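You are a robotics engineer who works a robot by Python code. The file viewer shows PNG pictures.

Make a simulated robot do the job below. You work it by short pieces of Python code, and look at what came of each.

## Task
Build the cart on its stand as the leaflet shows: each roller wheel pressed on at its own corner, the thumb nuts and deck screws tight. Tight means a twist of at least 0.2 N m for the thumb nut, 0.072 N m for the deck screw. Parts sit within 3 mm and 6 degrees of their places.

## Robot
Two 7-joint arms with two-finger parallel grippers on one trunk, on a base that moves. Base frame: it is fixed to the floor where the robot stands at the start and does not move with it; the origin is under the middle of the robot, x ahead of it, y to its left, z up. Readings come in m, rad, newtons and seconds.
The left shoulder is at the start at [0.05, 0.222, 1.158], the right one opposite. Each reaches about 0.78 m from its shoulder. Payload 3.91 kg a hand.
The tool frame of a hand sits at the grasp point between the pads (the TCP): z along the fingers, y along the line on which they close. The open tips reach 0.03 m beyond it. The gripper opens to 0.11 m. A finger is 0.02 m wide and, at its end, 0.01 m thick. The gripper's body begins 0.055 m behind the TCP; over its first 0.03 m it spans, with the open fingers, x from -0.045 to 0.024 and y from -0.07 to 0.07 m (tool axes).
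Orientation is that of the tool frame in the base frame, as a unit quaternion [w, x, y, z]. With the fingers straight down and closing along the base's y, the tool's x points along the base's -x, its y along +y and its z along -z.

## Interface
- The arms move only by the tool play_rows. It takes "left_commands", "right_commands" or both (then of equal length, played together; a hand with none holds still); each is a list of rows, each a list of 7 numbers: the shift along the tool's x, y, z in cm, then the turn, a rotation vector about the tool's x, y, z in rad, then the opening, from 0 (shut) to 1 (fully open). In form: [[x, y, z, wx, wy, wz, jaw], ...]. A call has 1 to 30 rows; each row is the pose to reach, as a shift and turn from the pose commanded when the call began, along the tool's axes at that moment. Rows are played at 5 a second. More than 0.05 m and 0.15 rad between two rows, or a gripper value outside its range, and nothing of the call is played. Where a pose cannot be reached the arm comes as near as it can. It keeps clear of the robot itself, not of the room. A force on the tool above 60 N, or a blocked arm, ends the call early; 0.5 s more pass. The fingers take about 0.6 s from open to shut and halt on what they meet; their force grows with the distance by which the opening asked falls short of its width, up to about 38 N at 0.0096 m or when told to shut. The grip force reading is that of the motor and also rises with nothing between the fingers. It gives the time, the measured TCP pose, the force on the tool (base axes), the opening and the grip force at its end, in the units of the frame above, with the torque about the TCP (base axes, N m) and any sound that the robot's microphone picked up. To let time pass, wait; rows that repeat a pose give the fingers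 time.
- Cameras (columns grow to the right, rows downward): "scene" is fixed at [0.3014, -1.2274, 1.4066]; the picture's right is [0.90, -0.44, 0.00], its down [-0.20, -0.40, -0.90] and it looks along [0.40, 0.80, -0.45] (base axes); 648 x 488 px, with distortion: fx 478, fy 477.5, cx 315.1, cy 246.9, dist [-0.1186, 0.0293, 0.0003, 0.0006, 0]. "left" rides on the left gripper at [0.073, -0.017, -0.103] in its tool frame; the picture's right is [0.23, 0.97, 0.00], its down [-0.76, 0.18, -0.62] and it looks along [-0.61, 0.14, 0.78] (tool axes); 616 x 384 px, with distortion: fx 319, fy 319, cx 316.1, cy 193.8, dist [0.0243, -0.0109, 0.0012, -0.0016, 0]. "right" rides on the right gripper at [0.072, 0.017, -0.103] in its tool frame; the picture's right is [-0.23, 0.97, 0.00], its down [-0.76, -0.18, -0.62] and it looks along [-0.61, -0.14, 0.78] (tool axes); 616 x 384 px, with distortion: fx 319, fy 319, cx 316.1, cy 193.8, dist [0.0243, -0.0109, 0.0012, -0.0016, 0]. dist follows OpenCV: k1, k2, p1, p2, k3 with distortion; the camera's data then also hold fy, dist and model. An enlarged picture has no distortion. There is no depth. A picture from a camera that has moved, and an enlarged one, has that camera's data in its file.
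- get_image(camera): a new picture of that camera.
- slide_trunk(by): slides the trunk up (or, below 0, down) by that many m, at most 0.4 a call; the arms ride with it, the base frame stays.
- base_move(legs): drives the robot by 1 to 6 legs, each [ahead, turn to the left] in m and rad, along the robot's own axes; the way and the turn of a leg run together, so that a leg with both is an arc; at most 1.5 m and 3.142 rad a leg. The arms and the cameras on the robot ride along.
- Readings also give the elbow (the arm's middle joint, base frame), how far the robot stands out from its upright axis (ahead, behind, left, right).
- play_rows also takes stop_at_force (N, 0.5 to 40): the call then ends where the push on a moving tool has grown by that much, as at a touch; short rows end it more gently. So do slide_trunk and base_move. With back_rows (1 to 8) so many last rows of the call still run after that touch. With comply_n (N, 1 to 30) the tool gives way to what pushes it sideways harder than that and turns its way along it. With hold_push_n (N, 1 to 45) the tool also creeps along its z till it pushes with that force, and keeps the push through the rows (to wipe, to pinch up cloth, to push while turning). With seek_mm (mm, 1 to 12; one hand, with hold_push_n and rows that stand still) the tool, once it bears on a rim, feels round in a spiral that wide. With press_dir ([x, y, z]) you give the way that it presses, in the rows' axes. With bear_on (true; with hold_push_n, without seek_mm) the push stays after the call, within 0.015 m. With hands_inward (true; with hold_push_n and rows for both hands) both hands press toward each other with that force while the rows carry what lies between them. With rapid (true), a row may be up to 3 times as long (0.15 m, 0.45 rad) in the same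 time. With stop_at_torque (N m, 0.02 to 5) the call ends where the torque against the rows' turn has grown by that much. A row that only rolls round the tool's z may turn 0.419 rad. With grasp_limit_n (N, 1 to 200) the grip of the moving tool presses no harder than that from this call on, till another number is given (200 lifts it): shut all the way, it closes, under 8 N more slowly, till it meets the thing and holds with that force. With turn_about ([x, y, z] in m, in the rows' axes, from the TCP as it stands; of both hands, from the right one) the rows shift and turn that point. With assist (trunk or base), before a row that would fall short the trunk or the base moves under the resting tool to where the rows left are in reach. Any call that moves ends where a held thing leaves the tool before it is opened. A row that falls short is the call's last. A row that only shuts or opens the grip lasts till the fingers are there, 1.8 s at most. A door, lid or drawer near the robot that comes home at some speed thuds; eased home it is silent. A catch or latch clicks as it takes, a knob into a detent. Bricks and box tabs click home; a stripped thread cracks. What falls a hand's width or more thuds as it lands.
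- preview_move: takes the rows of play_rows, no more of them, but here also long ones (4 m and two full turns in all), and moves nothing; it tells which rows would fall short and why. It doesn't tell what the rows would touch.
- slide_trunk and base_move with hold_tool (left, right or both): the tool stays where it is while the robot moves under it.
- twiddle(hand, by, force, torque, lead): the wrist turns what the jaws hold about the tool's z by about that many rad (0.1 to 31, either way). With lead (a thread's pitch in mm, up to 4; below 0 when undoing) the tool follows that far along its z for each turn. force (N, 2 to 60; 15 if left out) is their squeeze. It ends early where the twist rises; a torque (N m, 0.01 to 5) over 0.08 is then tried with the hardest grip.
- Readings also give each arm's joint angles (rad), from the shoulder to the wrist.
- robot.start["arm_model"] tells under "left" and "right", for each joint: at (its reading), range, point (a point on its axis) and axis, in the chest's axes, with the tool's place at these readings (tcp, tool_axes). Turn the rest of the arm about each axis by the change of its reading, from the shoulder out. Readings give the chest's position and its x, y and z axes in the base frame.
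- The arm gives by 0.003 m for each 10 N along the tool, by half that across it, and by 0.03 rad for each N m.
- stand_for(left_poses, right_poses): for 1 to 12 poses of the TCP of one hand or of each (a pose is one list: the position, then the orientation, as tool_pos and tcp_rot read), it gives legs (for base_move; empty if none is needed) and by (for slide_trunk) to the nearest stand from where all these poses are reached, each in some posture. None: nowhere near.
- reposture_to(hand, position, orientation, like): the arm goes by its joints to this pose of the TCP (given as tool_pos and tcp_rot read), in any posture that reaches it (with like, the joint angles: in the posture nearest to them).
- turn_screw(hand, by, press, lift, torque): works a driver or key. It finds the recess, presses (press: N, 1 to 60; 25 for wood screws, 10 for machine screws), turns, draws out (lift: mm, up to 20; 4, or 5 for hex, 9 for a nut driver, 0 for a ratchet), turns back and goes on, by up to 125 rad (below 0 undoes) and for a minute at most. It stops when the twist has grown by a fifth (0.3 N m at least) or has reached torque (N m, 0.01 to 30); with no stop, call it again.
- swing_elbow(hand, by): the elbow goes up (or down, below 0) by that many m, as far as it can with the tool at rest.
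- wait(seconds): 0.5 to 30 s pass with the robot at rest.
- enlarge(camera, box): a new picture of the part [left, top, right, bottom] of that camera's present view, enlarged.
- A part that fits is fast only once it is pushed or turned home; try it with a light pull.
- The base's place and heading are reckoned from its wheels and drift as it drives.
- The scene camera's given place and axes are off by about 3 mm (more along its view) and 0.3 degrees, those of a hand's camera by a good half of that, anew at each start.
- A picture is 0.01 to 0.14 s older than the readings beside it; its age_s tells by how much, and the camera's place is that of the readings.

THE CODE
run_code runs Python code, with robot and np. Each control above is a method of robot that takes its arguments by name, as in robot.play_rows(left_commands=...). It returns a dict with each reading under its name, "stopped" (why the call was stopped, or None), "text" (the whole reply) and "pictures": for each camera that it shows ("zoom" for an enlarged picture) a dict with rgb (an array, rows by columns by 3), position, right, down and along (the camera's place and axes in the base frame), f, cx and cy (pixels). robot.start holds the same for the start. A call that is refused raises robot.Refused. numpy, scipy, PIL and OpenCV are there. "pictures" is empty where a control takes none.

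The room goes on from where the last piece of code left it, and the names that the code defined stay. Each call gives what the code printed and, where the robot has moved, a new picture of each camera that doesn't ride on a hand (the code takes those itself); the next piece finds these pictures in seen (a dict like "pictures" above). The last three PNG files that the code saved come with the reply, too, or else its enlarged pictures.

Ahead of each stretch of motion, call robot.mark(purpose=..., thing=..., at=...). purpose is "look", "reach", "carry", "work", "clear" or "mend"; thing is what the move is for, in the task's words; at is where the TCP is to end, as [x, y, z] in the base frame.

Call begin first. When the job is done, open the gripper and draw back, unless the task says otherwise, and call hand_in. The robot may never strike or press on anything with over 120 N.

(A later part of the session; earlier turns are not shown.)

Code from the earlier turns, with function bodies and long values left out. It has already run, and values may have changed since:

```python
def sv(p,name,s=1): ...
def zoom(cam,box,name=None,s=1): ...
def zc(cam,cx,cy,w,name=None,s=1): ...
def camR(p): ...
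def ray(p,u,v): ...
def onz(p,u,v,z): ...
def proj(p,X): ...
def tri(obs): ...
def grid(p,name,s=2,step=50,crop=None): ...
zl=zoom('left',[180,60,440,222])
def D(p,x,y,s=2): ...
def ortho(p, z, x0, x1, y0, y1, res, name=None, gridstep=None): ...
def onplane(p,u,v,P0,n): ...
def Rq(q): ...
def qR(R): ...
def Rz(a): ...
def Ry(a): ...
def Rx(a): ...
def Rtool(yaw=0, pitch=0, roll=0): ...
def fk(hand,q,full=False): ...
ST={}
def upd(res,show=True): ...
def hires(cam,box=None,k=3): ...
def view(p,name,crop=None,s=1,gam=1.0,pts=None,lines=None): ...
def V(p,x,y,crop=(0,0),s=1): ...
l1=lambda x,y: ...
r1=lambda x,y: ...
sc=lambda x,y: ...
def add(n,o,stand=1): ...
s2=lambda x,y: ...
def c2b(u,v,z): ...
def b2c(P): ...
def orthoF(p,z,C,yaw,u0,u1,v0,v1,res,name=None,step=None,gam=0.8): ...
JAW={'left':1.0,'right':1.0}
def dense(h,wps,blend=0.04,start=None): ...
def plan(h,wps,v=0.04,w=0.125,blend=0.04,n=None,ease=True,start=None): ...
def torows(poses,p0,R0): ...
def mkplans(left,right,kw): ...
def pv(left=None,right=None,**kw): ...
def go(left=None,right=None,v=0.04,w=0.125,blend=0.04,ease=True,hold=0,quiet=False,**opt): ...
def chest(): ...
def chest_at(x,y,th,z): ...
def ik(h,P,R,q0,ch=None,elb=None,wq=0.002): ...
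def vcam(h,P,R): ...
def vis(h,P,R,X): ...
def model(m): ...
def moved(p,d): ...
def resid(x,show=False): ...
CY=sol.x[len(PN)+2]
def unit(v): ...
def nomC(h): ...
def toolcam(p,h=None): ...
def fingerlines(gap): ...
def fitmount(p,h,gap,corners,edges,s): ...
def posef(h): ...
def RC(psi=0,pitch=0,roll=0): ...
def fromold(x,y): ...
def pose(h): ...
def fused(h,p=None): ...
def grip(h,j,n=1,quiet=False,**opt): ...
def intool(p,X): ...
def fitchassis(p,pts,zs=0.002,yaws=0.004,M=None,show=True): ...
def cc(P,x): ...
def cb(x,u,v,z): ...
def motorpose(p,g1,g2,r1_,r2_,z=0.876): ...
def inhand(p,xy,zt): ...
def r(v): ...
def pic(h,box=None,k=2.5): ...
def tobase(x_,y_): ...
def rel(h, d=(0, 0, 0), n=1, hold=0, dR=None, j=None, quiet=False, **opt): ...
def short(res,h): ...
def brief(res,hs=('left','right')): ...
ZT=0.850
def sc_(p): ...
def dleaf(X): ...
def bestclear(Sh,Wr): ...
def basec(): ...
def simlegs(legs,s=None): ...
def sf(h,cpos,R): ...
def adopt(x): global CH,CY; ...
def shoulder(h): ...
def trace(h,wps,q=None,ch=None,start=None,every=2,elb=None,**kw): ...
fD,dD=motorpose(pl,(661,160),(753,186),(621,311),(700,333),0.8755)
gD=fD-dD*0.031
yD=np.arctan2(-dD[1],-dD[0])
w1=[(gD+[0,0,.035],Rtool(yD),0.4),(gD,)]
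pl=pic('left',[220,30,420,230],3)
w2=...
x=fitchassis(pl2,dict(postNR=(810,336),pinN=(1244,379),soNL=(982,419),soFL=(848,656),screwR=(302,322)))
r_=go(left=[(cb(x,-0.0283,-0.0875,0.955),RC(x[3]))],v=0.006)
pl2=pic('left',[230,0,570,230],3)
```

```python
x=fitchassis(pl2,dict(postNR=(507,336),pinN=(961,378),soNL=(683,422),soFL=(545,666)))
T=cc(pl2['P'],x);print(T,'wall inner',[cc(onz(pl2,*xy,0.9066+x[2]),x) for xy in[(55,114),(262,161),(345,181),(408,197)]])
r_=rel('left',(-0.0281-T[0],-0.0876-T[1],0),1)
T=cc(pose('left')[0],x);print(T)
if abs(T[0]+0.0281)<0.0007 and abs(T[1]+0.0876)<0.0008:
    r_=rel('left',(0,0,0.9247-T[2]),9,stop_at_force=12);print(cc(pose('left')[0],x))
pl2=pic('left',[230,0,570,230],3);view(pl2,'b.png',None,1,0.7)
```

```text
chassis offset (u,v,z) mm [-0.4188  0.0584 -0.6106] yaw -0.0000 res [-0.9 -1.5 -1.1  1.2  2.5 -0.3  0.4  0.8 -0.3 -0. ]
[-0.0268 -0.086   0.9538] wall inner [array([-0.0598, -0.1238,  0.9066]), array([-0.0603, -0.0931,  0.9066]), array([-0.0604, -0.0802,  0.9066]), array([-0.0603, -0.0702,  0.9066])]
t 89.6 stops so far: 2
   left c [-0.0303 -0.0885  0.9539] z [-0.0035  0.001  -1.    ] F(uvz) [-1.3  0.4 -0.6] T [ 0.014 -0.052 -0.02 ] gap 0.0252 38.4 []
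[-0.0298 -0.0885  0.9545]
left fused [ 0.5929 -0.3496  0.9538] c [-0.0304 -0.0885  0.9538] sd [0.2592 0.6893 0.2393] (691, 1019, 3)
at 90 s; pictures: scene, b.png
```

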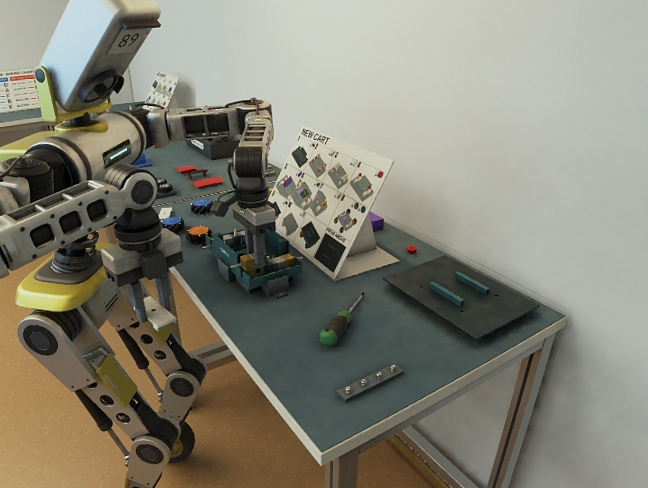

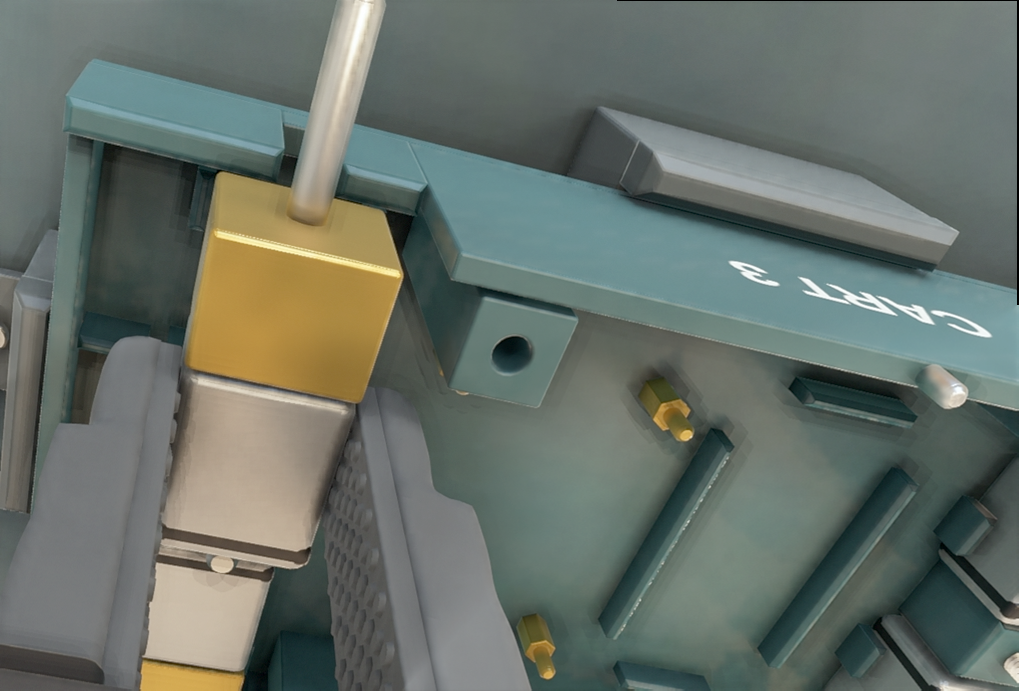

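```python
x=fitchassis(pl2,dict(postNR=(513,354),pinN=(956,395),soNL=(686,433),soFL=(547,672),studR=(221,565)))
T=cc(pl2['P'],x);print(T)
e=np.array([-0.0282-T[0],-0.0877-T[1],0]);print(e)
def seq(h,ds,j=None,**opt):
    # ds: cumulative shifts (chassis axes), one per row
    P,R=pose(h);j=JAW[h] if j is None else j
    res=robot.play_rows(**{h+'_commands':[[float(a) for a in R.T@(Rz(CY)@np.array(d,float))*100]+[0,0,0,j] for d in ds]},**opt);upd(res,False);JAW[h]=j;short(res,h);return res
r_=seq('left',[e*0.5+[0,0,-z] for z in np.linspace(0.001,T[2]-0.9247,11)],stop_at_force=12);print(cc(pose('left')[0],x))
pl2=pic('left',[230,0,570,230],3);view(pl2,'b.png',None,1,0.7)
```

```text
chassis offset (u,v,z) mm [-1.0348 -0.4742 -0.8133] yaw 0.0020 res [-1.8 -1.1 -0.2  1.4  1.2  0.3  1.2  1.5  0.5 -1.8 -0.4  0.5]
[-0.0296 -0.088   0.9546]
[0.0014 0.0003 0.    ]
t 92.1 stops so far: 2
   left c [-0.029  -0.0887  0.9264] z [-0.003  -0.0023 -1.    ] F(uvz) [-0.7  2.4  5.8] T [ 0.043 -0.156  0.   ] gap 0.0252 37.9 []
[-0.0282 -0.0882  0.9272]
left fused [ 0.5939 -0.3492  0.9263] c [-0.0295 -0.0882  0.9263] sd [0.9866 0.6742 0.3352] (691, 1019, 3)
at 92 s; pictures: scene, b.png
```

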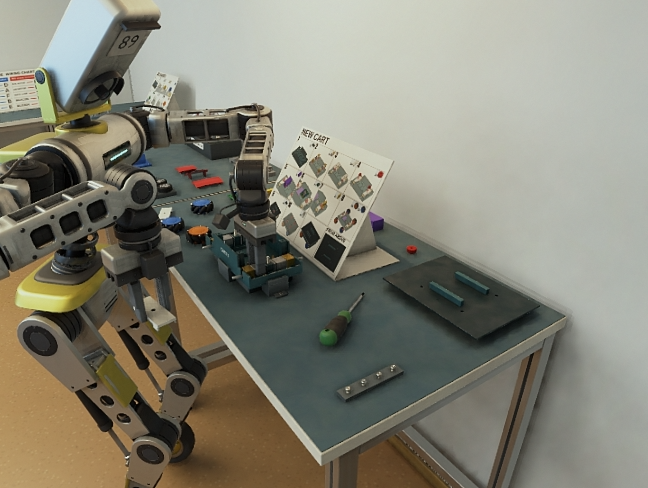

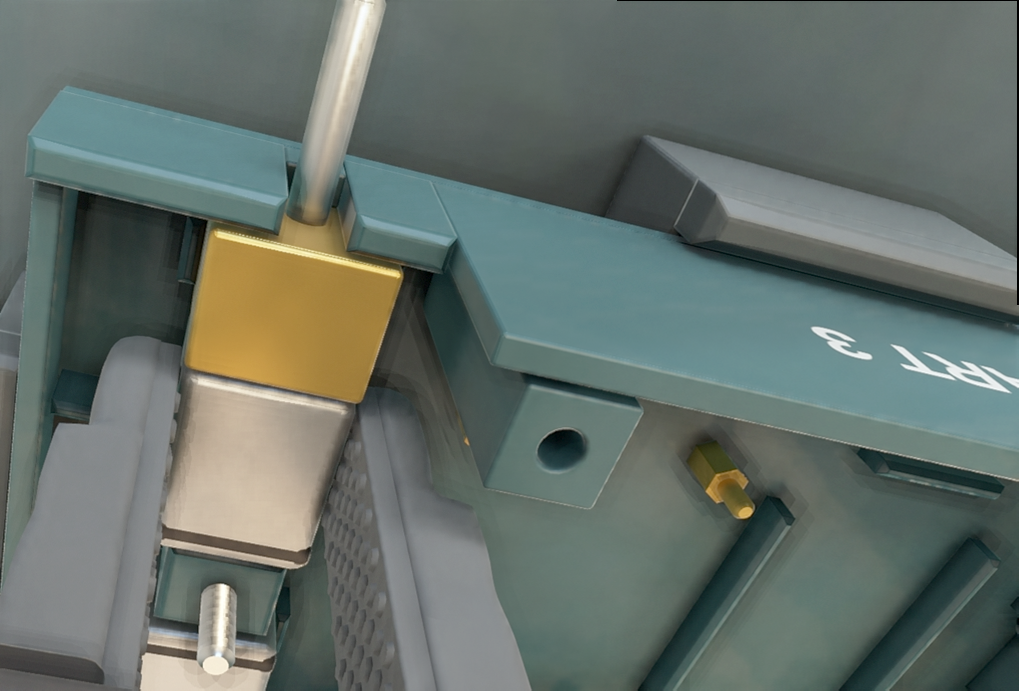

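```python
robot.mark(purpose='clear',thing='motor',at=c2b(-0.029,-0.088,1.04).tolist())
rel('left',(0,0,0.002),1,j=0.30,quiet=True)
rel('left',(0,0,0.035),2,quiet=True)
res=upd(robot.slide_trunk(by=0.08),False);brief(res);print(ST['chest position'],ST['trunk travel left (down, up)'],basec())
oldb=lambda P:Rz(-0.1037)@(np.array(P)-[0.612,-0.2598,0])
cs=np.array([oldb(onz(*D(zl,*xy),0.859)) for xy in[(905,165),(1167,338),(1086,426),(831,271)]]);print(cs,cs.mean(0));d_=cs[1]+cs[2]-cs[0]-cs[3];psiL=np.arctan2(d_[1],d_[0]);print(psiL)
cL=cs.mean(0)
wl=[(c2b(0.07,0.12,1.04),RC(0.3)),(c2b(0.09,0.36,1.02),RC(0.8)),(c2b(cL[0],cL[1],0.965),RC(psiL),0.5)]
q=trace('left',wl+[(c2b(cL[0],cL[1],0.883),)],every=3,blend=0.08)
wr=[(c2b(-0.05,-0.15,1.0),RC(-0.2)),(c2b(0,-0.0877,0.958),RC(0))]
q=trace('right',wr,every=3)
r_=pv(left=wl+[(c2b(cL[0],cL[1],0.883),)],right=wr,blend=0.08)
```

```text
t 95.3 stops so far: 2
   left c [-0.0287 -0.0902  1.0397] z [-0.007  0.004 -1.   ] F(uvz) [-0.  -0.4 -0.7] T [ 0.001  0.01  -0.01 ] gap 0.033 0.1 []
      q [1.662, 0.271, -1.689, 1.735, -1.492, 1.464, -1.012] elb [0.1087 0.1624 1.2582]
t  
   right c [-0.294  -0.2499  1.0785] z [ 0.0025 -0.0026 -1.    ] F(uvz) [-0.6  0.3 -0.3] T [ 0.012  0.019 -0.01 ] gap 0.0319 38.1 []
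      q [1.36, 1.443, -1.201, 2.414, -1.473, 1.695, -1.475] elb [-0.5731 -0.3124  1.2313]
[0.2631, -0.1413, 1.2345] [-0.479, 0.004] [-0.3365  0.1547 -0.6702]
[[-0.1151  0.4108  0.859 ]
 [-0.0765  0.4934  0.859 ]
 [-0.0467  0.4799  0.859 ]
 [-0.0843  0.398   0.859 ]] [-0.0806  0.4455  0.859 ]
1.137428117840994
0 T [-0.02  -0.071  1.04 ] q [ 1.67  0.34 -1.69  1.81 -1.5   1.46 -0.99] err 0.000 0.000 elb [0.116 0.182 1.26 ] leaf: up 0.241 fore 0.241 col 0.274 body 0.219 cam 0.359
3 T [0.03  0.035 1.04 ] q [ 1.7   0.75 -1.73  2.11 -1.53  1.46 -0.93] err 0.000 0.000 elb [0.139 0.3   1.261] leaf: up 0.231 fore 0.231 col 0.235 body 0.175 cam 0.317
6 T [0.069 0.144 1.037] q [ 1.73  1.2  -1.77  2.31 -1.57  1.49 -1.  ] err 0.000 0.000 elb [0.109 0.429 1.25 ] leaf: up 0.300 fore 0.256 col 0.205 body 0.138 cam 0.280
9 T [0.082 0.26  1.028] q [ 1.74  1.7  -1.8   2.42 -1.63  1.54 -1.15] err 0.000 0.000 elb [0.014 0.541 1.227] leaf: up 0.416 fore 0.251 col 0.193 body 0.121 cam 0.257
12 T [0.057 0.368 1.01 ] q [ 1.69  2.2  -1.8   2.48 -1.72  1.55 -1.34] err 0.000 0.000 elb [-0.125  0.593  1.211] leaf: up 0.467 fore 0.285 col 0.233 body 0.159 cam 0.260
15 T [-0.039  0.425  0.978] q [ 1.17  2.56 -1.87  2.51 -1.7   1.   -1.5 ] err 0.018 0.083 elb [-0.221  0.575  1.323] leaf: up 0.467 fore 0.361 col 0.316 body 0.246 cam 0.322
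18 T [-0.081  0.446  0.897] q [ 1.18  2.48 -2.36  2.5  -2.35  0.74 -1.1 ] err 0.000 0.000 elb [-0.205  0.582  1.308] leaf: up 0.467 fore 0.374 col 0.324 body 0.258 cam 0.317
19 T [-0.081  0.446  0.883] q [ 1.23  2.46 -2.42  2.46 -2.4   0.75 -1.07] err 0.000 0.000 elb [-0.202  0.586  1.294] leaf: up 0.467 fore 0.368 col 0.319 body 0.252 cam 0.311
0 T [-0.28  -0.244  1.074] q [ 1.35  1.37 -1.21  2.4  -1.49  1.7  -1.49] err 0.000 0.000 elb [-0.555 -0.323  1.225] leaf: up 0.693 fore 0.577 col 0.520 body 0.442 cam 0.534
3 T [-0.203 -0.213  1.049] q [ 1.33  1.02 -1.28  2.27 -1.62  1.71 -1.65] err 0.000 0.000 elb [-0.456 -0.346  1.199] leaf: up 0.690 fore 0.494 col 0.437 body 0.362 cam 0.481
6 T [-0.126 -0.181  1.025] q [ 1.33  0.72 -1.36  2.06 -1.71  1.7  -1.94] err 0.000 0.000 elb [-0.368 -0.336  1.181] leaf: up 0.629 fore 0.413 col 0.356 body 0.284 cam 0.425
9 T [-0.048 -0.143  0.995] q [ 1.32  0.43 -1.44  1.78 -1.79  1.64 -2.29] err 0.000 0.000 elb [-0.289 -0.302  1.169] leaf: up 0.548 fore 0.331 col 0.274 body 0.216 cam 0.358
12 T [ 0.    -0.088  0.958] q [ 1.29  0.19 -1.51  1.56 -1.85  1.57 -2.45] err 0.000 0.000 elb [-0.235 -0.256  1.153] leaf: up 0.485 fore 0.273 col 0.215 body 0.161 cam 0.303
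20 rows: left hand would fall short: row 14, 15, 16, 17, 18, 19, 20 (row 14: joint 4 at its end (1 is at the shoulder); short by 0.015 m and 0.035 rad; another posture of the arm reaches the last pose; with assist the robot looks for a place from which the rows are in reach)
at 95 s; pictures: scene
```

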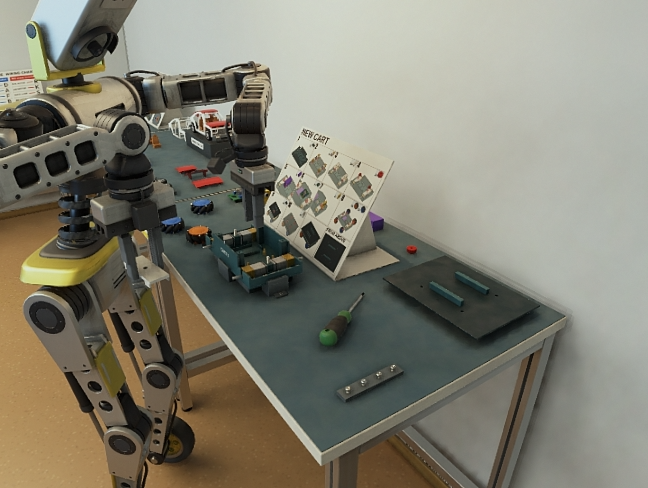

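```python
PK=-0.3
def tipto(c,R,tz=0.03): return c2b(*c)-R[:,2]*tz
RK=RC(psiL,PK)
gL=tipto((cL[0],cL[1],0.8575),RK,0.023)
wl=[(c2b(0.07,0.12,1.04),RC(0.3,-0.1)),(c2b(0.09,0.38,1.0),RC(0.8,-0.25)),(gL-RK[:,2]*0.07,RK,0.5)]
q=trace('left',wl+[(gL,)],every=3,blend=0.08)
r_=pv(left=wl+[(gL,)],right=wr,blend=0.08)
```

```text
0 T [-0.02  -0.071  1.04 ] q [ 1.66  0.35 -1.69  1.8  -1.49  1.46 -0.99] err 0.000 0.000 elb [0.117 0.183 1.259] leaf: up 0.240 fore 0.240 col 0.273 body 0.219 cam 0.359
3 T [0.03  0.036 1.04 ] q [ 1.68  0.78 -1.71  2.1  -1.49  1.44 -0.98] err 0.000 0.000 elb [0.139 0.309 1.255] leaf: up 0.229 fore 0.229 col 0.231 body 0.171 cam 0.313
6 T [0.069 0.146 1.035] q [ 1.68  1.25 -1.73  2.26 -1.48  1.45 -1.11] err 0.000 0.000 elb [0.102 0.442 1.244] leaf: up 0.308 fore 0.243 col 0.196 body 0.129 cam 0.272
9 T [0.081 0.262 1.018] q [ 1.65  1.75 -1.77  2.33 -1.49  1.44 -1.33] err 0.000 0.000 elb [0.002 0.549 1.228] leaf: up 0.426 fore 0.222 col 0.179 body 0.106 cam 0.246
12 T [0.069 0.374 0.996] q [ 1.61  2.17 -1.81  2.26 -1.47  1.43 -1.6 ] err 0.000 0.000 elb [-0.117  0.592  1.223] leaf: up 0.467 fore 0.263 col 0.218 body 0.149 cam 0.242
15 T [-0.019  0.442  0.963] q [ 1.37  2.56 -1.93  2.33 -1.47  1.16 -1.79] err 0.000 0.000 elb [-0.231  0.583  1.276] leaf: up 0.467 fore 0.360 col 0.310 body 0.236 cam 0.312
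18 T [-0.076  0.455  0.893] q [ 1.14  2.45 -2.28  2.27 -1.52  0.62 -1.82] err 0.000 0.000 elb [-0.192  0.582  1.315] leaf: up 0.467 fore 0.383 col 0.330 body 0.264 cam 0.325
19 T [-0.078  0.452  0.879] q [ 1.16  2.41 -2.34  2.25 -1.58  0.59 -1.78] err 0.000 0.000 elb [-0.183  0.586  1.306] leaf: up 0.467 fore 0.377 col 0.325 body 0.258 cam 0.319
20 rows: every row is in reach
at 95 s; pictures: scene
```

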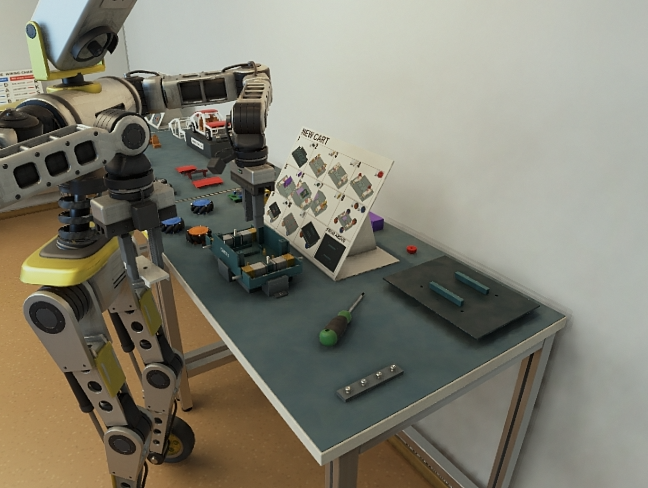

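```python
gL=tipto((cL[0],cL[1],0.8575),RK,0.027)
wl=[(c2b(0.07,0.12,1.04),RC(0.3,-0.1)),(c2b(0.09,0.38,1.0),RC(0.8,-0.25)),(gL-RK[:,2]*0.07,RK,0.5)]
wr=[(c2b(-0.04,-0.125,1.0),RC(-0.1)),(c2b(0,-0.0877,0.975),RC(0)),(c2b(0,-0.0877,0.957),)]
robot.mark(purpose='carry',thing='clamp',at=c2b(0,-0.0877,0.935).tolist())
go(left=wl,right=wr,blend=0.08)
p=pic('right',[130,0,570,250],3);view(p,'a.png',None,1,0.8)
pl=pic('left',[130,0,500,250],2.2);view(pl,'b.png',None,1,0.8)
```

```text
t 99.8 stops so far: 2
   left c [-0.0669  0.474   0.9503] z [-0.1183 -0.2674 -0.9563] F(uvz) [-0.5  0.5 -0.3] T [-0.033 -0.027  0.04 ] gap 0.0552 0.1 []
      q [0.929, 2.559, -2.059, 2.304, -1.218, 0.672, -2.056] elb [-0.2024  0.5611  1.3732]
t  
   right c [ 0.0014 -0.0874  0.9581] z [-0.0001 -0.0016 -1.    ] F(uvz) [-0.  -0.4 -0.3] T [-0.032 -0.017 -0.01 ] gap 0.0319 37.8 []
      q [1.271, 0.183, -1.497, 1.55, -1.868, 1.581, -2.463] elb [-0.2342 -0.2548  1.1547]
right fused [ 0.6243 -0.345   0.9582] c [ 0.0013 -0.0873  0.9582] sd [0.2125 0.3173 0.3482] (754, 1322, 3)
left fused [0.4947 0.2061 0.9505] c [-0.0675  0.4746  0.9505] sd [0.9028 0.7446 0.2876] (553, 815, 3)
at 100 s; pictures: scene, a.png, b.png
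```

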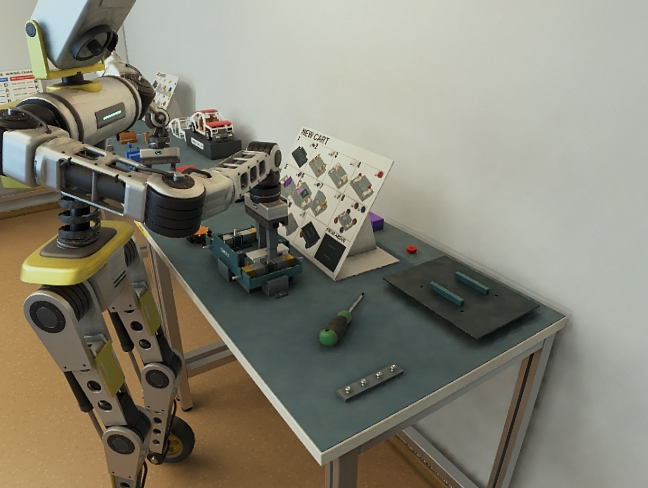

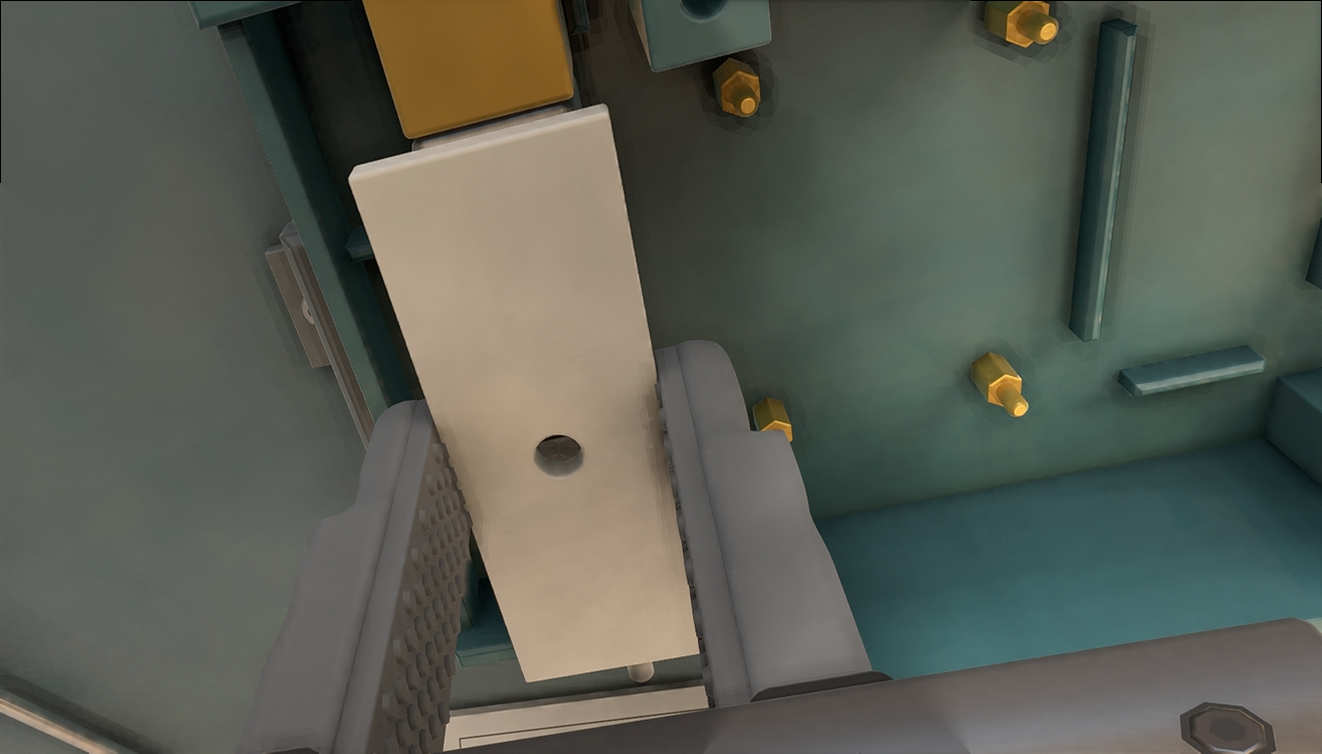

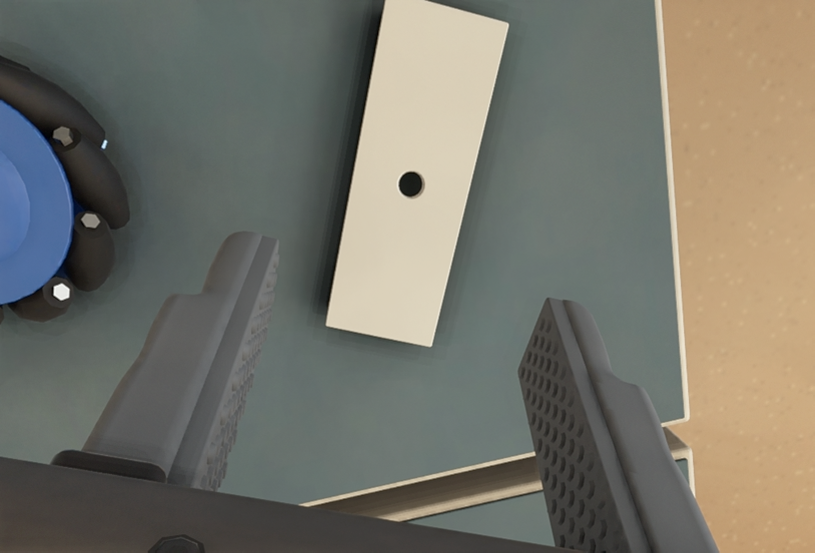

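```python
x=fitchassis(p,dict(soNR=(747,104),soNL=(1046,30),soFL=(1020,408),postNR=(703,1)))
print('TCP',cc(p['P'],x))
for zt in(0.023,0.0244,0.026):
    a=np.array([inhand(p,xy,zt) for xy in[(349,179),(608,110),(697,655),(526,682),(558,455),(533,455),(583,455)]]);print(zt,'len',np.linalg.norm(a[0]-a[3]),'w',np.linalg.norm(a[0]-a[1]),'hole',a[4],np.linalg.norm(a[5]-a[6]),'hole c',cc(p['P']+p['R']@a[4],x),'yaw',np.arctan2(*(cc(p['P']+p['R']@a[3],x)-cc(p['P']+p['R']@a[0],x))[1::-1]))
print('motor',[cc(onz(p,*xy,0.9073+x[2]),x) for xy in[(406,138),(574,97)]])
cs=np.array([b2c(onz(pl,*xy,0.859)) for xy in[(509,24),(432,347),(327,326),(411,184)]]);print(cs,np.arctan2(*(cs[1]-cs[0])[1::-1]))
```

```text
chassis offset (u,v,z) mm [ 0.8354  0.3024 -2.132 ] yaw 0.0085 res [ 0.6  2.4 -0.4  1.7  0.1 -0.3 -0.2 -2.8 -1.1  2.1]
TCP [-0.0003 -0.0876  0.9603]
0.023 len 0.0902021299208564 w 0.03322636145769357 hole [-0.0006 -0.0002  0.023 ] 0.007571384985786102 hole c [ 0.0003 -0.0879  0.9373] yaw -0.005920436464028707
0.0244 len 0.09120227004476887 w 0.03359476758396371 hole [-0.0014 -0.0004  0.0244] 0.007655334732033971 hole c [ 0.0011 -0.0881  0.9359] yaw -0.0059204364640283065
0.026 len 0.09234528732924019 w 0.03401580315684384 hole [-0.0023 -0.0006  0.026 ] 0.007751277299174383 hole c [ 0.002  -0.0883  0.9343] yaw -0.0059204364640284635
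motor [array([-0.0415, -0.1017,  0.9073]), array([-0.0412, -0.0756,  0.9073])]
[[-0.1142  0.4122  0.859 ]
 [-0.0765  0.494   0.859 ]
 [-0.0467  0.4802  0.859 ]
 [-0.0803  0.4459  0.859 ]] 1.13915781080869
at 100 s; pictures: none, as the robot has not moved
```

```python
r_=seq('right',[np.array([-0.0003,0,-z]) for z in np.linspace(0.003,0.0275,9)],stop_at_force=8);print(cc(pose('right')[0],x))
p=pic('right',[200,0,500,250],3);view(p,'a.png',None,1,0.8)
```

```text
t 102.5 stops so far: 2 | stopped in row 9 (right hand): the force on the tool changed by as much as was asked; the commanded pose now lies on the row's line, as far along as the tool got
   right c [ 0.0007 -0.0873  0.9336] z [ 0.0002 -0.0022 -1.    ] F(uvz) [-0.3 -0.9  1.2] T [-0.034 -0.036  0.02 ] gap 0.0319 37.9 []
[-0.0009 -0.0876  0.9358]
right fused [ 0.6233 -0.3451  0.9336] c [ 0.0003 -0.0873  0.9336] sd [0.6472 0.2875 0.2633] (751, 900, 3)
at 103 s; pictures: scene, a.png
```

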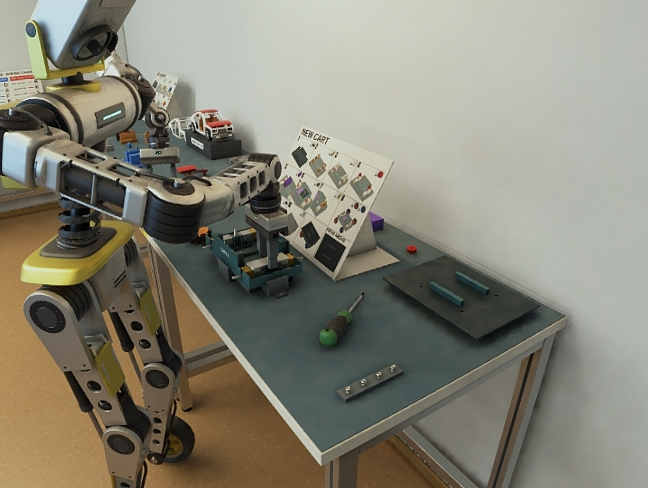

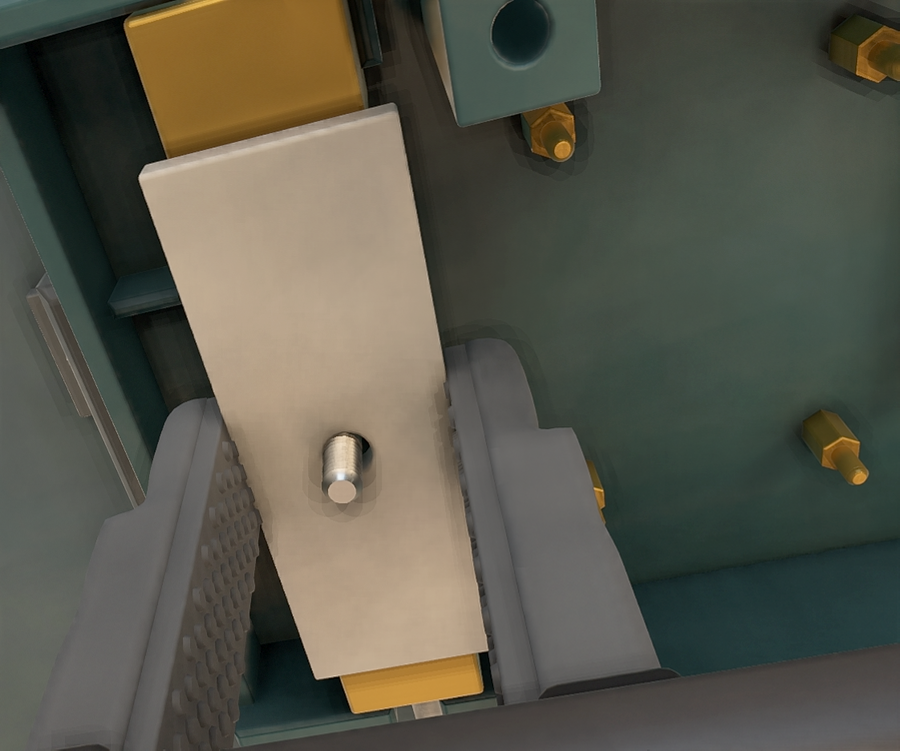

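```python
robot.mark(purpose='clear',thing='clamp',at=c2b(-0.12,-0.19,1.03).tolist())
rel('right',(0,0,0.0005),1,j=0.37,quiet=True)
P,R=pose('right')
RK=RC(1.139,PK);gL=tipto((-0.0803,0.4459,0.8578),RK,0.027)
robot.mark(purpose='reach',thing='clamp',at=gL.tolist())
go(right=[(P+[0,0,.06],),(c2b(-0.12,-0.19,1.03),RC(-0.5))],left=[(gL-RK[:,2]*0.03,RK,0.48),(gL,)],blend=0.03)
grip('left',0)
pl=pic('left',[130,0,500,250],2.5);view(pl,'b.png',None,1,0.8)
```

```text
t 105.0 stops so far: 2
   left c [-0.0761  0.4535  0.8832] z [-0.1186 -0.2688 -0.9559] F(uvz) [ 0.5  1.1 -0.2] T [ 0.009 -0.011 -0.03 ] gap 0.0533 0.0 []
      q [0.747, 2.182, -2.204, 2.253, -1.279, 0.223, -1.923] elb [-0.093   0.5665  1.3439]
t  
   right c [-0.1216 -0.1911  1.0301] z [-0.001  0.002 -1.   ] F(uvz) [0.1 0.4 0.8] T [ 0.039 -0.014  0.02 ] gap 0.0408 0.0 []
      q [1.318, 0.723, -1.333, 2.026, -1.71, 1.714, -2.039] elb [-0.3707 -0.3345  1.1848]
t 105.5 stops so far: 2
   left c [-0.0761  0.4536  0.8832] z [-0.1191 -0.268  -0.956 ] F(uvz) [-0.  -0.2 -1. ] T [-0.011 -0.009 -0.01 ] gap 0.0317 37.8 [('left_mean force', [-0.06, -0.08, 0.03]), ('right_mean force', [-0.29, 0.1, 0.09])]
      q [0.747, 2.182, -2.204, 2.253, -1.279, 0.223, -1.922] elb [-0.093   0.5665  1.3439]
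left fused [0.4876 0.1844 0.8834] c [-0.0769  0.4538  0.8834] sd [1.1794 0.5474 0.8909] (629, 927, 3)
at 106 s; pictures: scene, b.png
```

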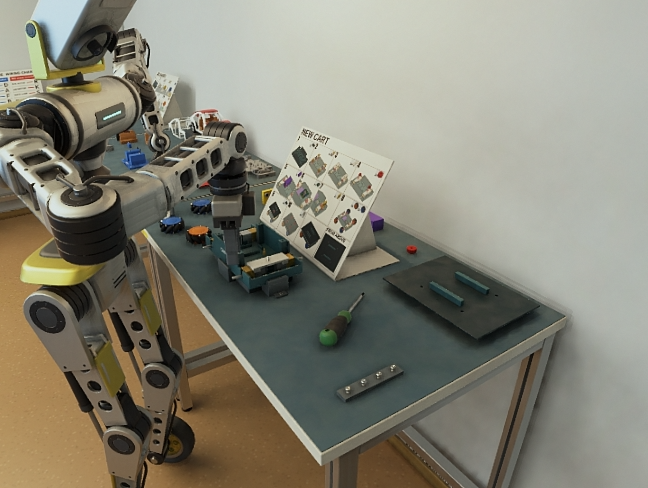

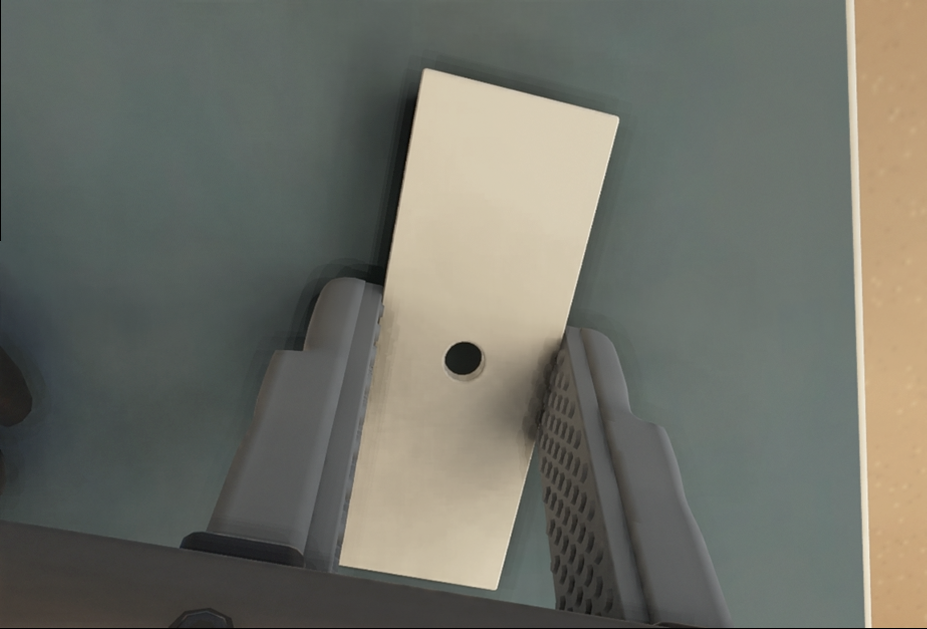

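```python
a=np.array([onz(pl,*xy,0.8597) for xy in[(423,68),(620,118),(497,590),(340,565),(464.5,361)]]);print(np.linalg.norm(a[1]-a[2]),np.linalg.norm(a[0]-a[1]))
hT=intool(pl,a[4]);RobjT=pl['R'].T@Rz(np.arctan2(*(a[2]+a[3]-a[0]-a[1])[1::-1]));print(hT)
Rp=Rz(CY)@RobjT.T; pP=c2b(0,0.0877,0.9345)-Rp@hT; print(b2c(pP),Rp[:,2])
P,R=pose('left')
wl=[(P+Rz(CY)@[0.01,0.015,0.06],),(c2b(0.085,0.37,1.0),RC(0.7,-0.3)),(c2b(0.07,0.15,1.0),RC(0.1,-0.3)),(pP+[0,0,0.025],Rp),(pP,)]
q=trace('left',wl,every=3,blend=0.06);r_=pv(left=wl,blend=0.06)
if 'short' not in r_['text']:
    robot.mark(purpose='carry',thing='clamp',at=(pP-[0,0,.024]).tolist())
    go(left=wl,blend=0.06)
    pl=pic('left',[60,0,500,250],3);view(pl,'b.png',None,1,0.8)
```

```text
0.09000802100513 0.033169559765096175
[ 0.0009 -0.0003  0.0251]
[0.0082 0.088  0.9582] [-0.292  -0.0326 -0.9559]
0 T [-0.074  0.459  0.904] q [ 0.78  2.3  -2.16  2.28 -1.22  0.34 -2.  ] err 0.000 0.000 elb [-0.12   0.566  1.36 ] leaf: up 0.468 fore 0.389 col 0.335 body 0.269 cam 0.330
3 T [-0.002  0.427  0.967] q [ 0.71  2.35 -1.68  2.32 -1.12  0.68 -1.96] err 0.000 0.000 elb [-0.118  0.554  1.383] leaf: up 0.468 fore 0.337 col 0.289 body 0.217 cam 0.298
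6 T [0.076 0.352 0.997] q [ 0.65  2.09 -1.2   2.22 -1.14  1.   -1.82] err 0.000 0.000 elb [-0.048  0.552  1.345] leaf: up 0.466 fore 0.236 col 0.197 body 0.123 cam 0.235
9 T [0.076 0.238 1.   ] q [ 0.58  1.62 -0.81  2.23 -1.37  1.35 -1.56] err 0.000 0.000 elb [0.037 0.523 1.243] leaf: up 0.401 fore 0.191 col 0.163 body 0.098 cam 0.239
12 T [0.049 0.129 0.994] q [ 0.74  1.04 -0.81  2.14 -1.6   1.74 -1.43] err 0.000 0.000 elb [0.092 0.417 1.123] leaf: up 0.251 fore 0.202 col 0.179 body 0.125 cam 0.262
15 T [0.008 0.088 0.958] q [ 0.73  0.84 -0.94  2.13 -1.75  1.73 -1.37] err 0.000 0.000 elb [0.091 0.371 1.087] leaf: up 0.209 fore 0.194 col 0.194 body 0.144 cam 0.279
16 rows: every row is in reach
t 109.2 stops so far: 2
   left c [0.0085 0.0879 0.9589] z [-0.2948  0.0004 -0.9556] F(uvz) [ 0.1  0.2 -0.7] T [ 0.01  -0.001 -0.01 ] gap 0.0317 38.2 []
      q [0.796, 0.876, -1.026, 2.122, -1.724, 1.672, -1.363] elb [0.0972 0.373  1.1026]
left fused [ 0.6119 -0.1693  0.9589] c [0.008  0.0887 0.9589] sd [0.8649 0.9861 0.1364] (753, 1320, 3)
at 109 s; pictures: scene, b.png
```

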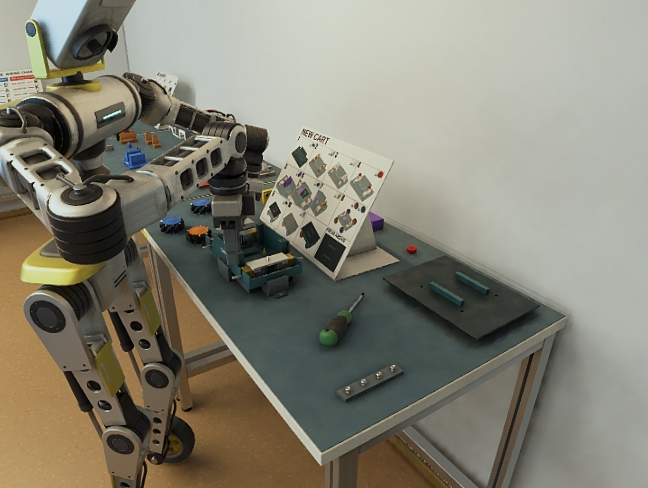

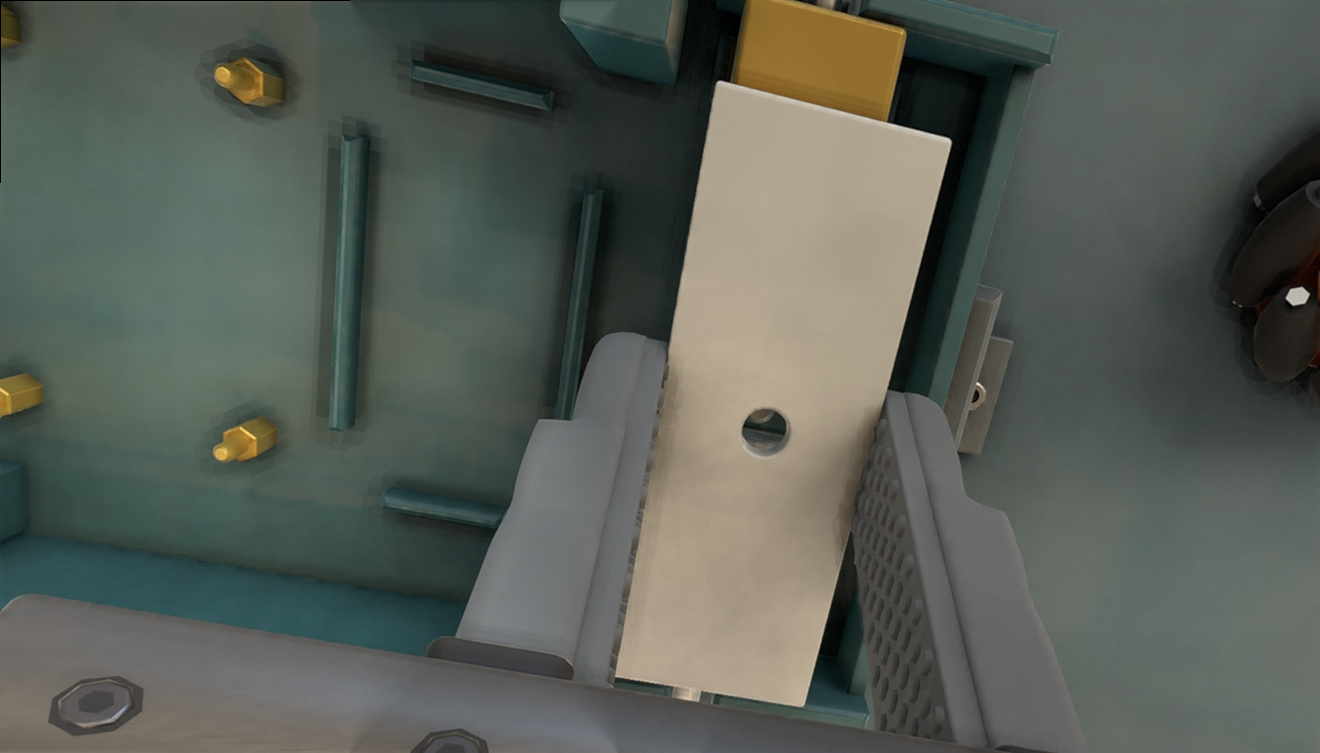

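```python
x=fitchassis(pl,dict(soNL=(222,75),soFL=(221,453),screwL=(975,397),pboNL=(677,86),pbNL=(598,68),studL=(762,406)))
H=cc(pl['P']+pl['R']@hT,x);print('hole',H,'motor',[cc(onz(pl,*xy,0.9073+x[2]),x) for xy in[(733,80),(889,119)]],'clamp edges',[cc(onz(pl,*xy,H[2]+x[2]),x) for xy in[(716,81),(952,140),(805,706),(615,678)]])
e=np.array([0-H[0],0.0877-H[1],0]);print(e)
if np.linalg.norm(e)<0.002:
    r_=seq('left',[e*0.6+[0,0,-z] for z in np.linspace(0.002,H[2]-0.9085,9)],stop_at_force=8);print(cc(pose('left')[0]+pose('left')[1]@hT,x))
    pl=pic('left',[200,0,450,250],3);view(pl,'b.png',None,1,0.8)
```

```text
chassis offset (u,v,z) mm [-0.8696  0.2685 -0.2618] yaw 0.0036 res [ 0.9 -0.6  0.2  2.3 -1.7 -0.7 -1.2 -1.9  3.6 -1.3 -2.   2.  -0.1  0.9]
hole [0.001  0.0882 0.9355] motor [array([-0.0477,  0.0745,  0.9073]), array([-0.0475,  0.1004,  0.9073])] clamp edges [array([-0.0441,  0.072 ,  0.9355]), array([-0.0439,  0.1051,  0.9355]), array([0.046 , 0.1044, 0.9355]), array([0.0463, 0.072 , 0.9355])]
[-0.001  -0.0005  0.    ]
t 111.8 stops so far: 2 | stopped in row 9 (left hand): the force on the tool changed by as much as was asked; the commanded pose now lies on the row's line, as far along as the tool got
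   left c [0.0073 0.0869 0.9347] z [-0.2924 -0.0005 -0.9563] F(uvz) [0.9 0.  0.6] T [-0.035 -0.046 -0.02 ] gap 0.0317 38.1 []
[0.0003 0.0864 0.9112]
left fused [ 0.611  -0.1708  0.9349] c [0.007  0.0872 0.9349] sd [0.8115 0.4533 0.3134] (751, 751, 3)
at 112 s; pictures: scene, b.png
```

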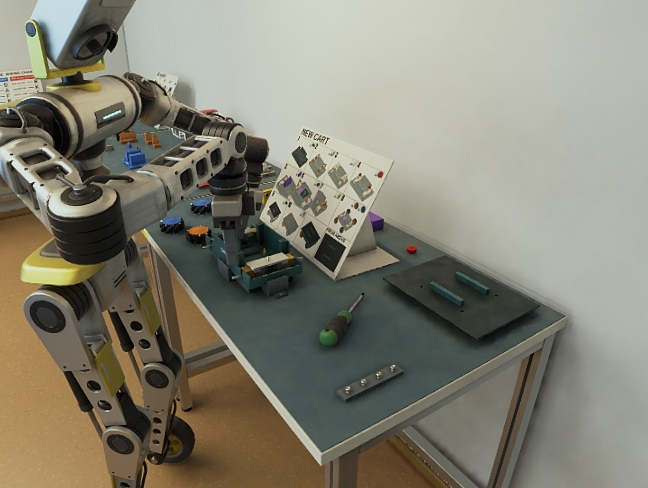

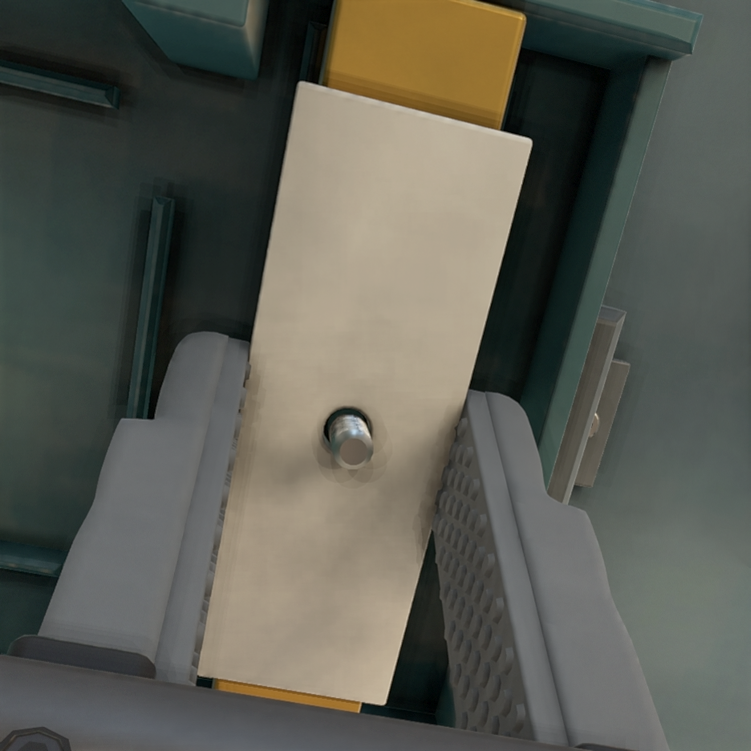

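```python
robot.mark(purpose='clear',thing='clamp',at=c2b(0.02,0.09,1.0).tolist())
rel('left',(0,0,0.0005),1,j=0.37,quiet=True)
def ref(c,R,t): return c2b(*c)-R@np.array(t,float)
RN=RC(np.radians(112),-np.radians(42))
gN=ref((0.402,0.162,0.8515),RN,(-0.01,0,0.03));preN=gN-RN[:,2]*0.06+[0,0,0.02];print(b2c(gN),b2c(preN))
P,R=pose('left')
wl=[(P+[0,0,0.06],),(c2b(0.08,0.33,1.0),RC(0.8,-0.2)),(c2b(0.33,0.39,0.99),RC(1.6,-0.55)),(preN,RN,0.42)]
q=trace('left',wl+[(gN,)],every=2,blend=0.08);r_=pv(left=wl+[(gN,)],blend=0.08)
```

```text
[0.3973 0.1737 0.8805] [0.3822 0.2109 0.9451]
0 T [0.007 0.087 0.956] q [ 0.79  0.87 -1.03  2.12 -1.74  1.67 -1.36] err 0.000 0.000 elb [0.096 0.372 1.102] leaf: up 0.212 fore 0.196 col 0.193 body 0.143 cam 0.279
2 T [0.021 0.132 0.996] q [ 0.78  1.08 -0.91  2.26 -1.61  1.65 -1.26] err 0.000 0.000 elb [0.092 0.424 1.138] leaf: up 0.261 fore 0.221 col 0.205 body 0.147 cam 0.287
4 T [0.042 0.203 0.997] q [ 0.63  1.47 -0.84  2.35 -1.53  1.41 -1.27] err 0.000 0.000 elb [0.054 0.505 1.211] leaf: up 0.367 fore 0.226 col 0.193 body 0.126 cam 0.268
6 T [0.065 0.274 0.999] q [ 0.55  1.86 -0.93  2.35 -1.4   1.09 -1.37] err 0.000 0.000 elb [0.001 0.54  1.305] leaf: up 0.446 fore 0.221 col 0.182 body 0.107 cam 0.245
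8 T [0.106 0.325 0.999] q [ 0.58  2.01 -1.07  2.19 -1.22  0.96 -1.51] err 0.000 0.000 elb [-0.027  0.546  1.336] leaf: up 0.463 fore 0.215 col 0.168 body 0.098 cam 0.202
10 T [0.168 0.351 0.996] q [ 0.61  1.94 -1.11  1.91 -1.03  0.99 -1.59] err 0.000 0.000 elb [-0.018  0.547  1.319] leaf: up 0.458 fore 0.202 col 0.148 body 0.075 cam 0.146
12 T [0.236 0.368 0.994] q [ 0.64  1.8  -1.09  1.58 -0.9   1.07 -1.61] err 0.000 0.000 elb [0.007 0.541 1.285] leaf: up 0.438 fore 0.205 col 0.145 body 0.094 cam 0.105
14 T [0.302 0.372 0.989] q [ 0.67  1.62 -1.02  1.24 -0.86  1.16 -1.54] err 0.000 0.000 elb [0.035 0.524 1.243] leaf: up 0.402 fore 0.215 col 0.155 body 0.109 cam 0.104
16 T [0.348 0.325 0.974] q [ 0.72  1.44 -0.97  1.11 -0.93  1.08 -1.35] err 0.000 0.000 elb [0.059 0.498 1.204] leaf: up 0.357 fore 0.180 col 0.129 body 0.073 cam 0.092
18 T [0.37  0.254 0.956] q [ 0.76  1.31 -0.98  1.14 -1.03  0.9  -1.12] err 0.000 0.000 elb [0.075 0.473 1.178] leaf: up 0.320 fore 0.116 col 0.094 body 0.033 cam 0.078
20 T [0.389 0.194 0.916] q [ 0.8   1.11 -1.01  1.01 -1.12  0.78 -1.03] err 0.000 0.000 elb [0.092 0.429 1.144] leaf: up 0.267 fore 0.073 col 0.078 body 0.053 cam 0.109
22 T [0.397 0.174 0.88 ] q [ 0.82  0.97 -1.01  0.83 -1.12  0.78 -1.12] err 0.000 0.000 elb [0.098 0.393 1.121] leaf: up 0.231 fore 0.061 col 0.087 body 0.079 cam 0.135
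23 rows: every row is in reach
at 112 s; pictures: scene
```

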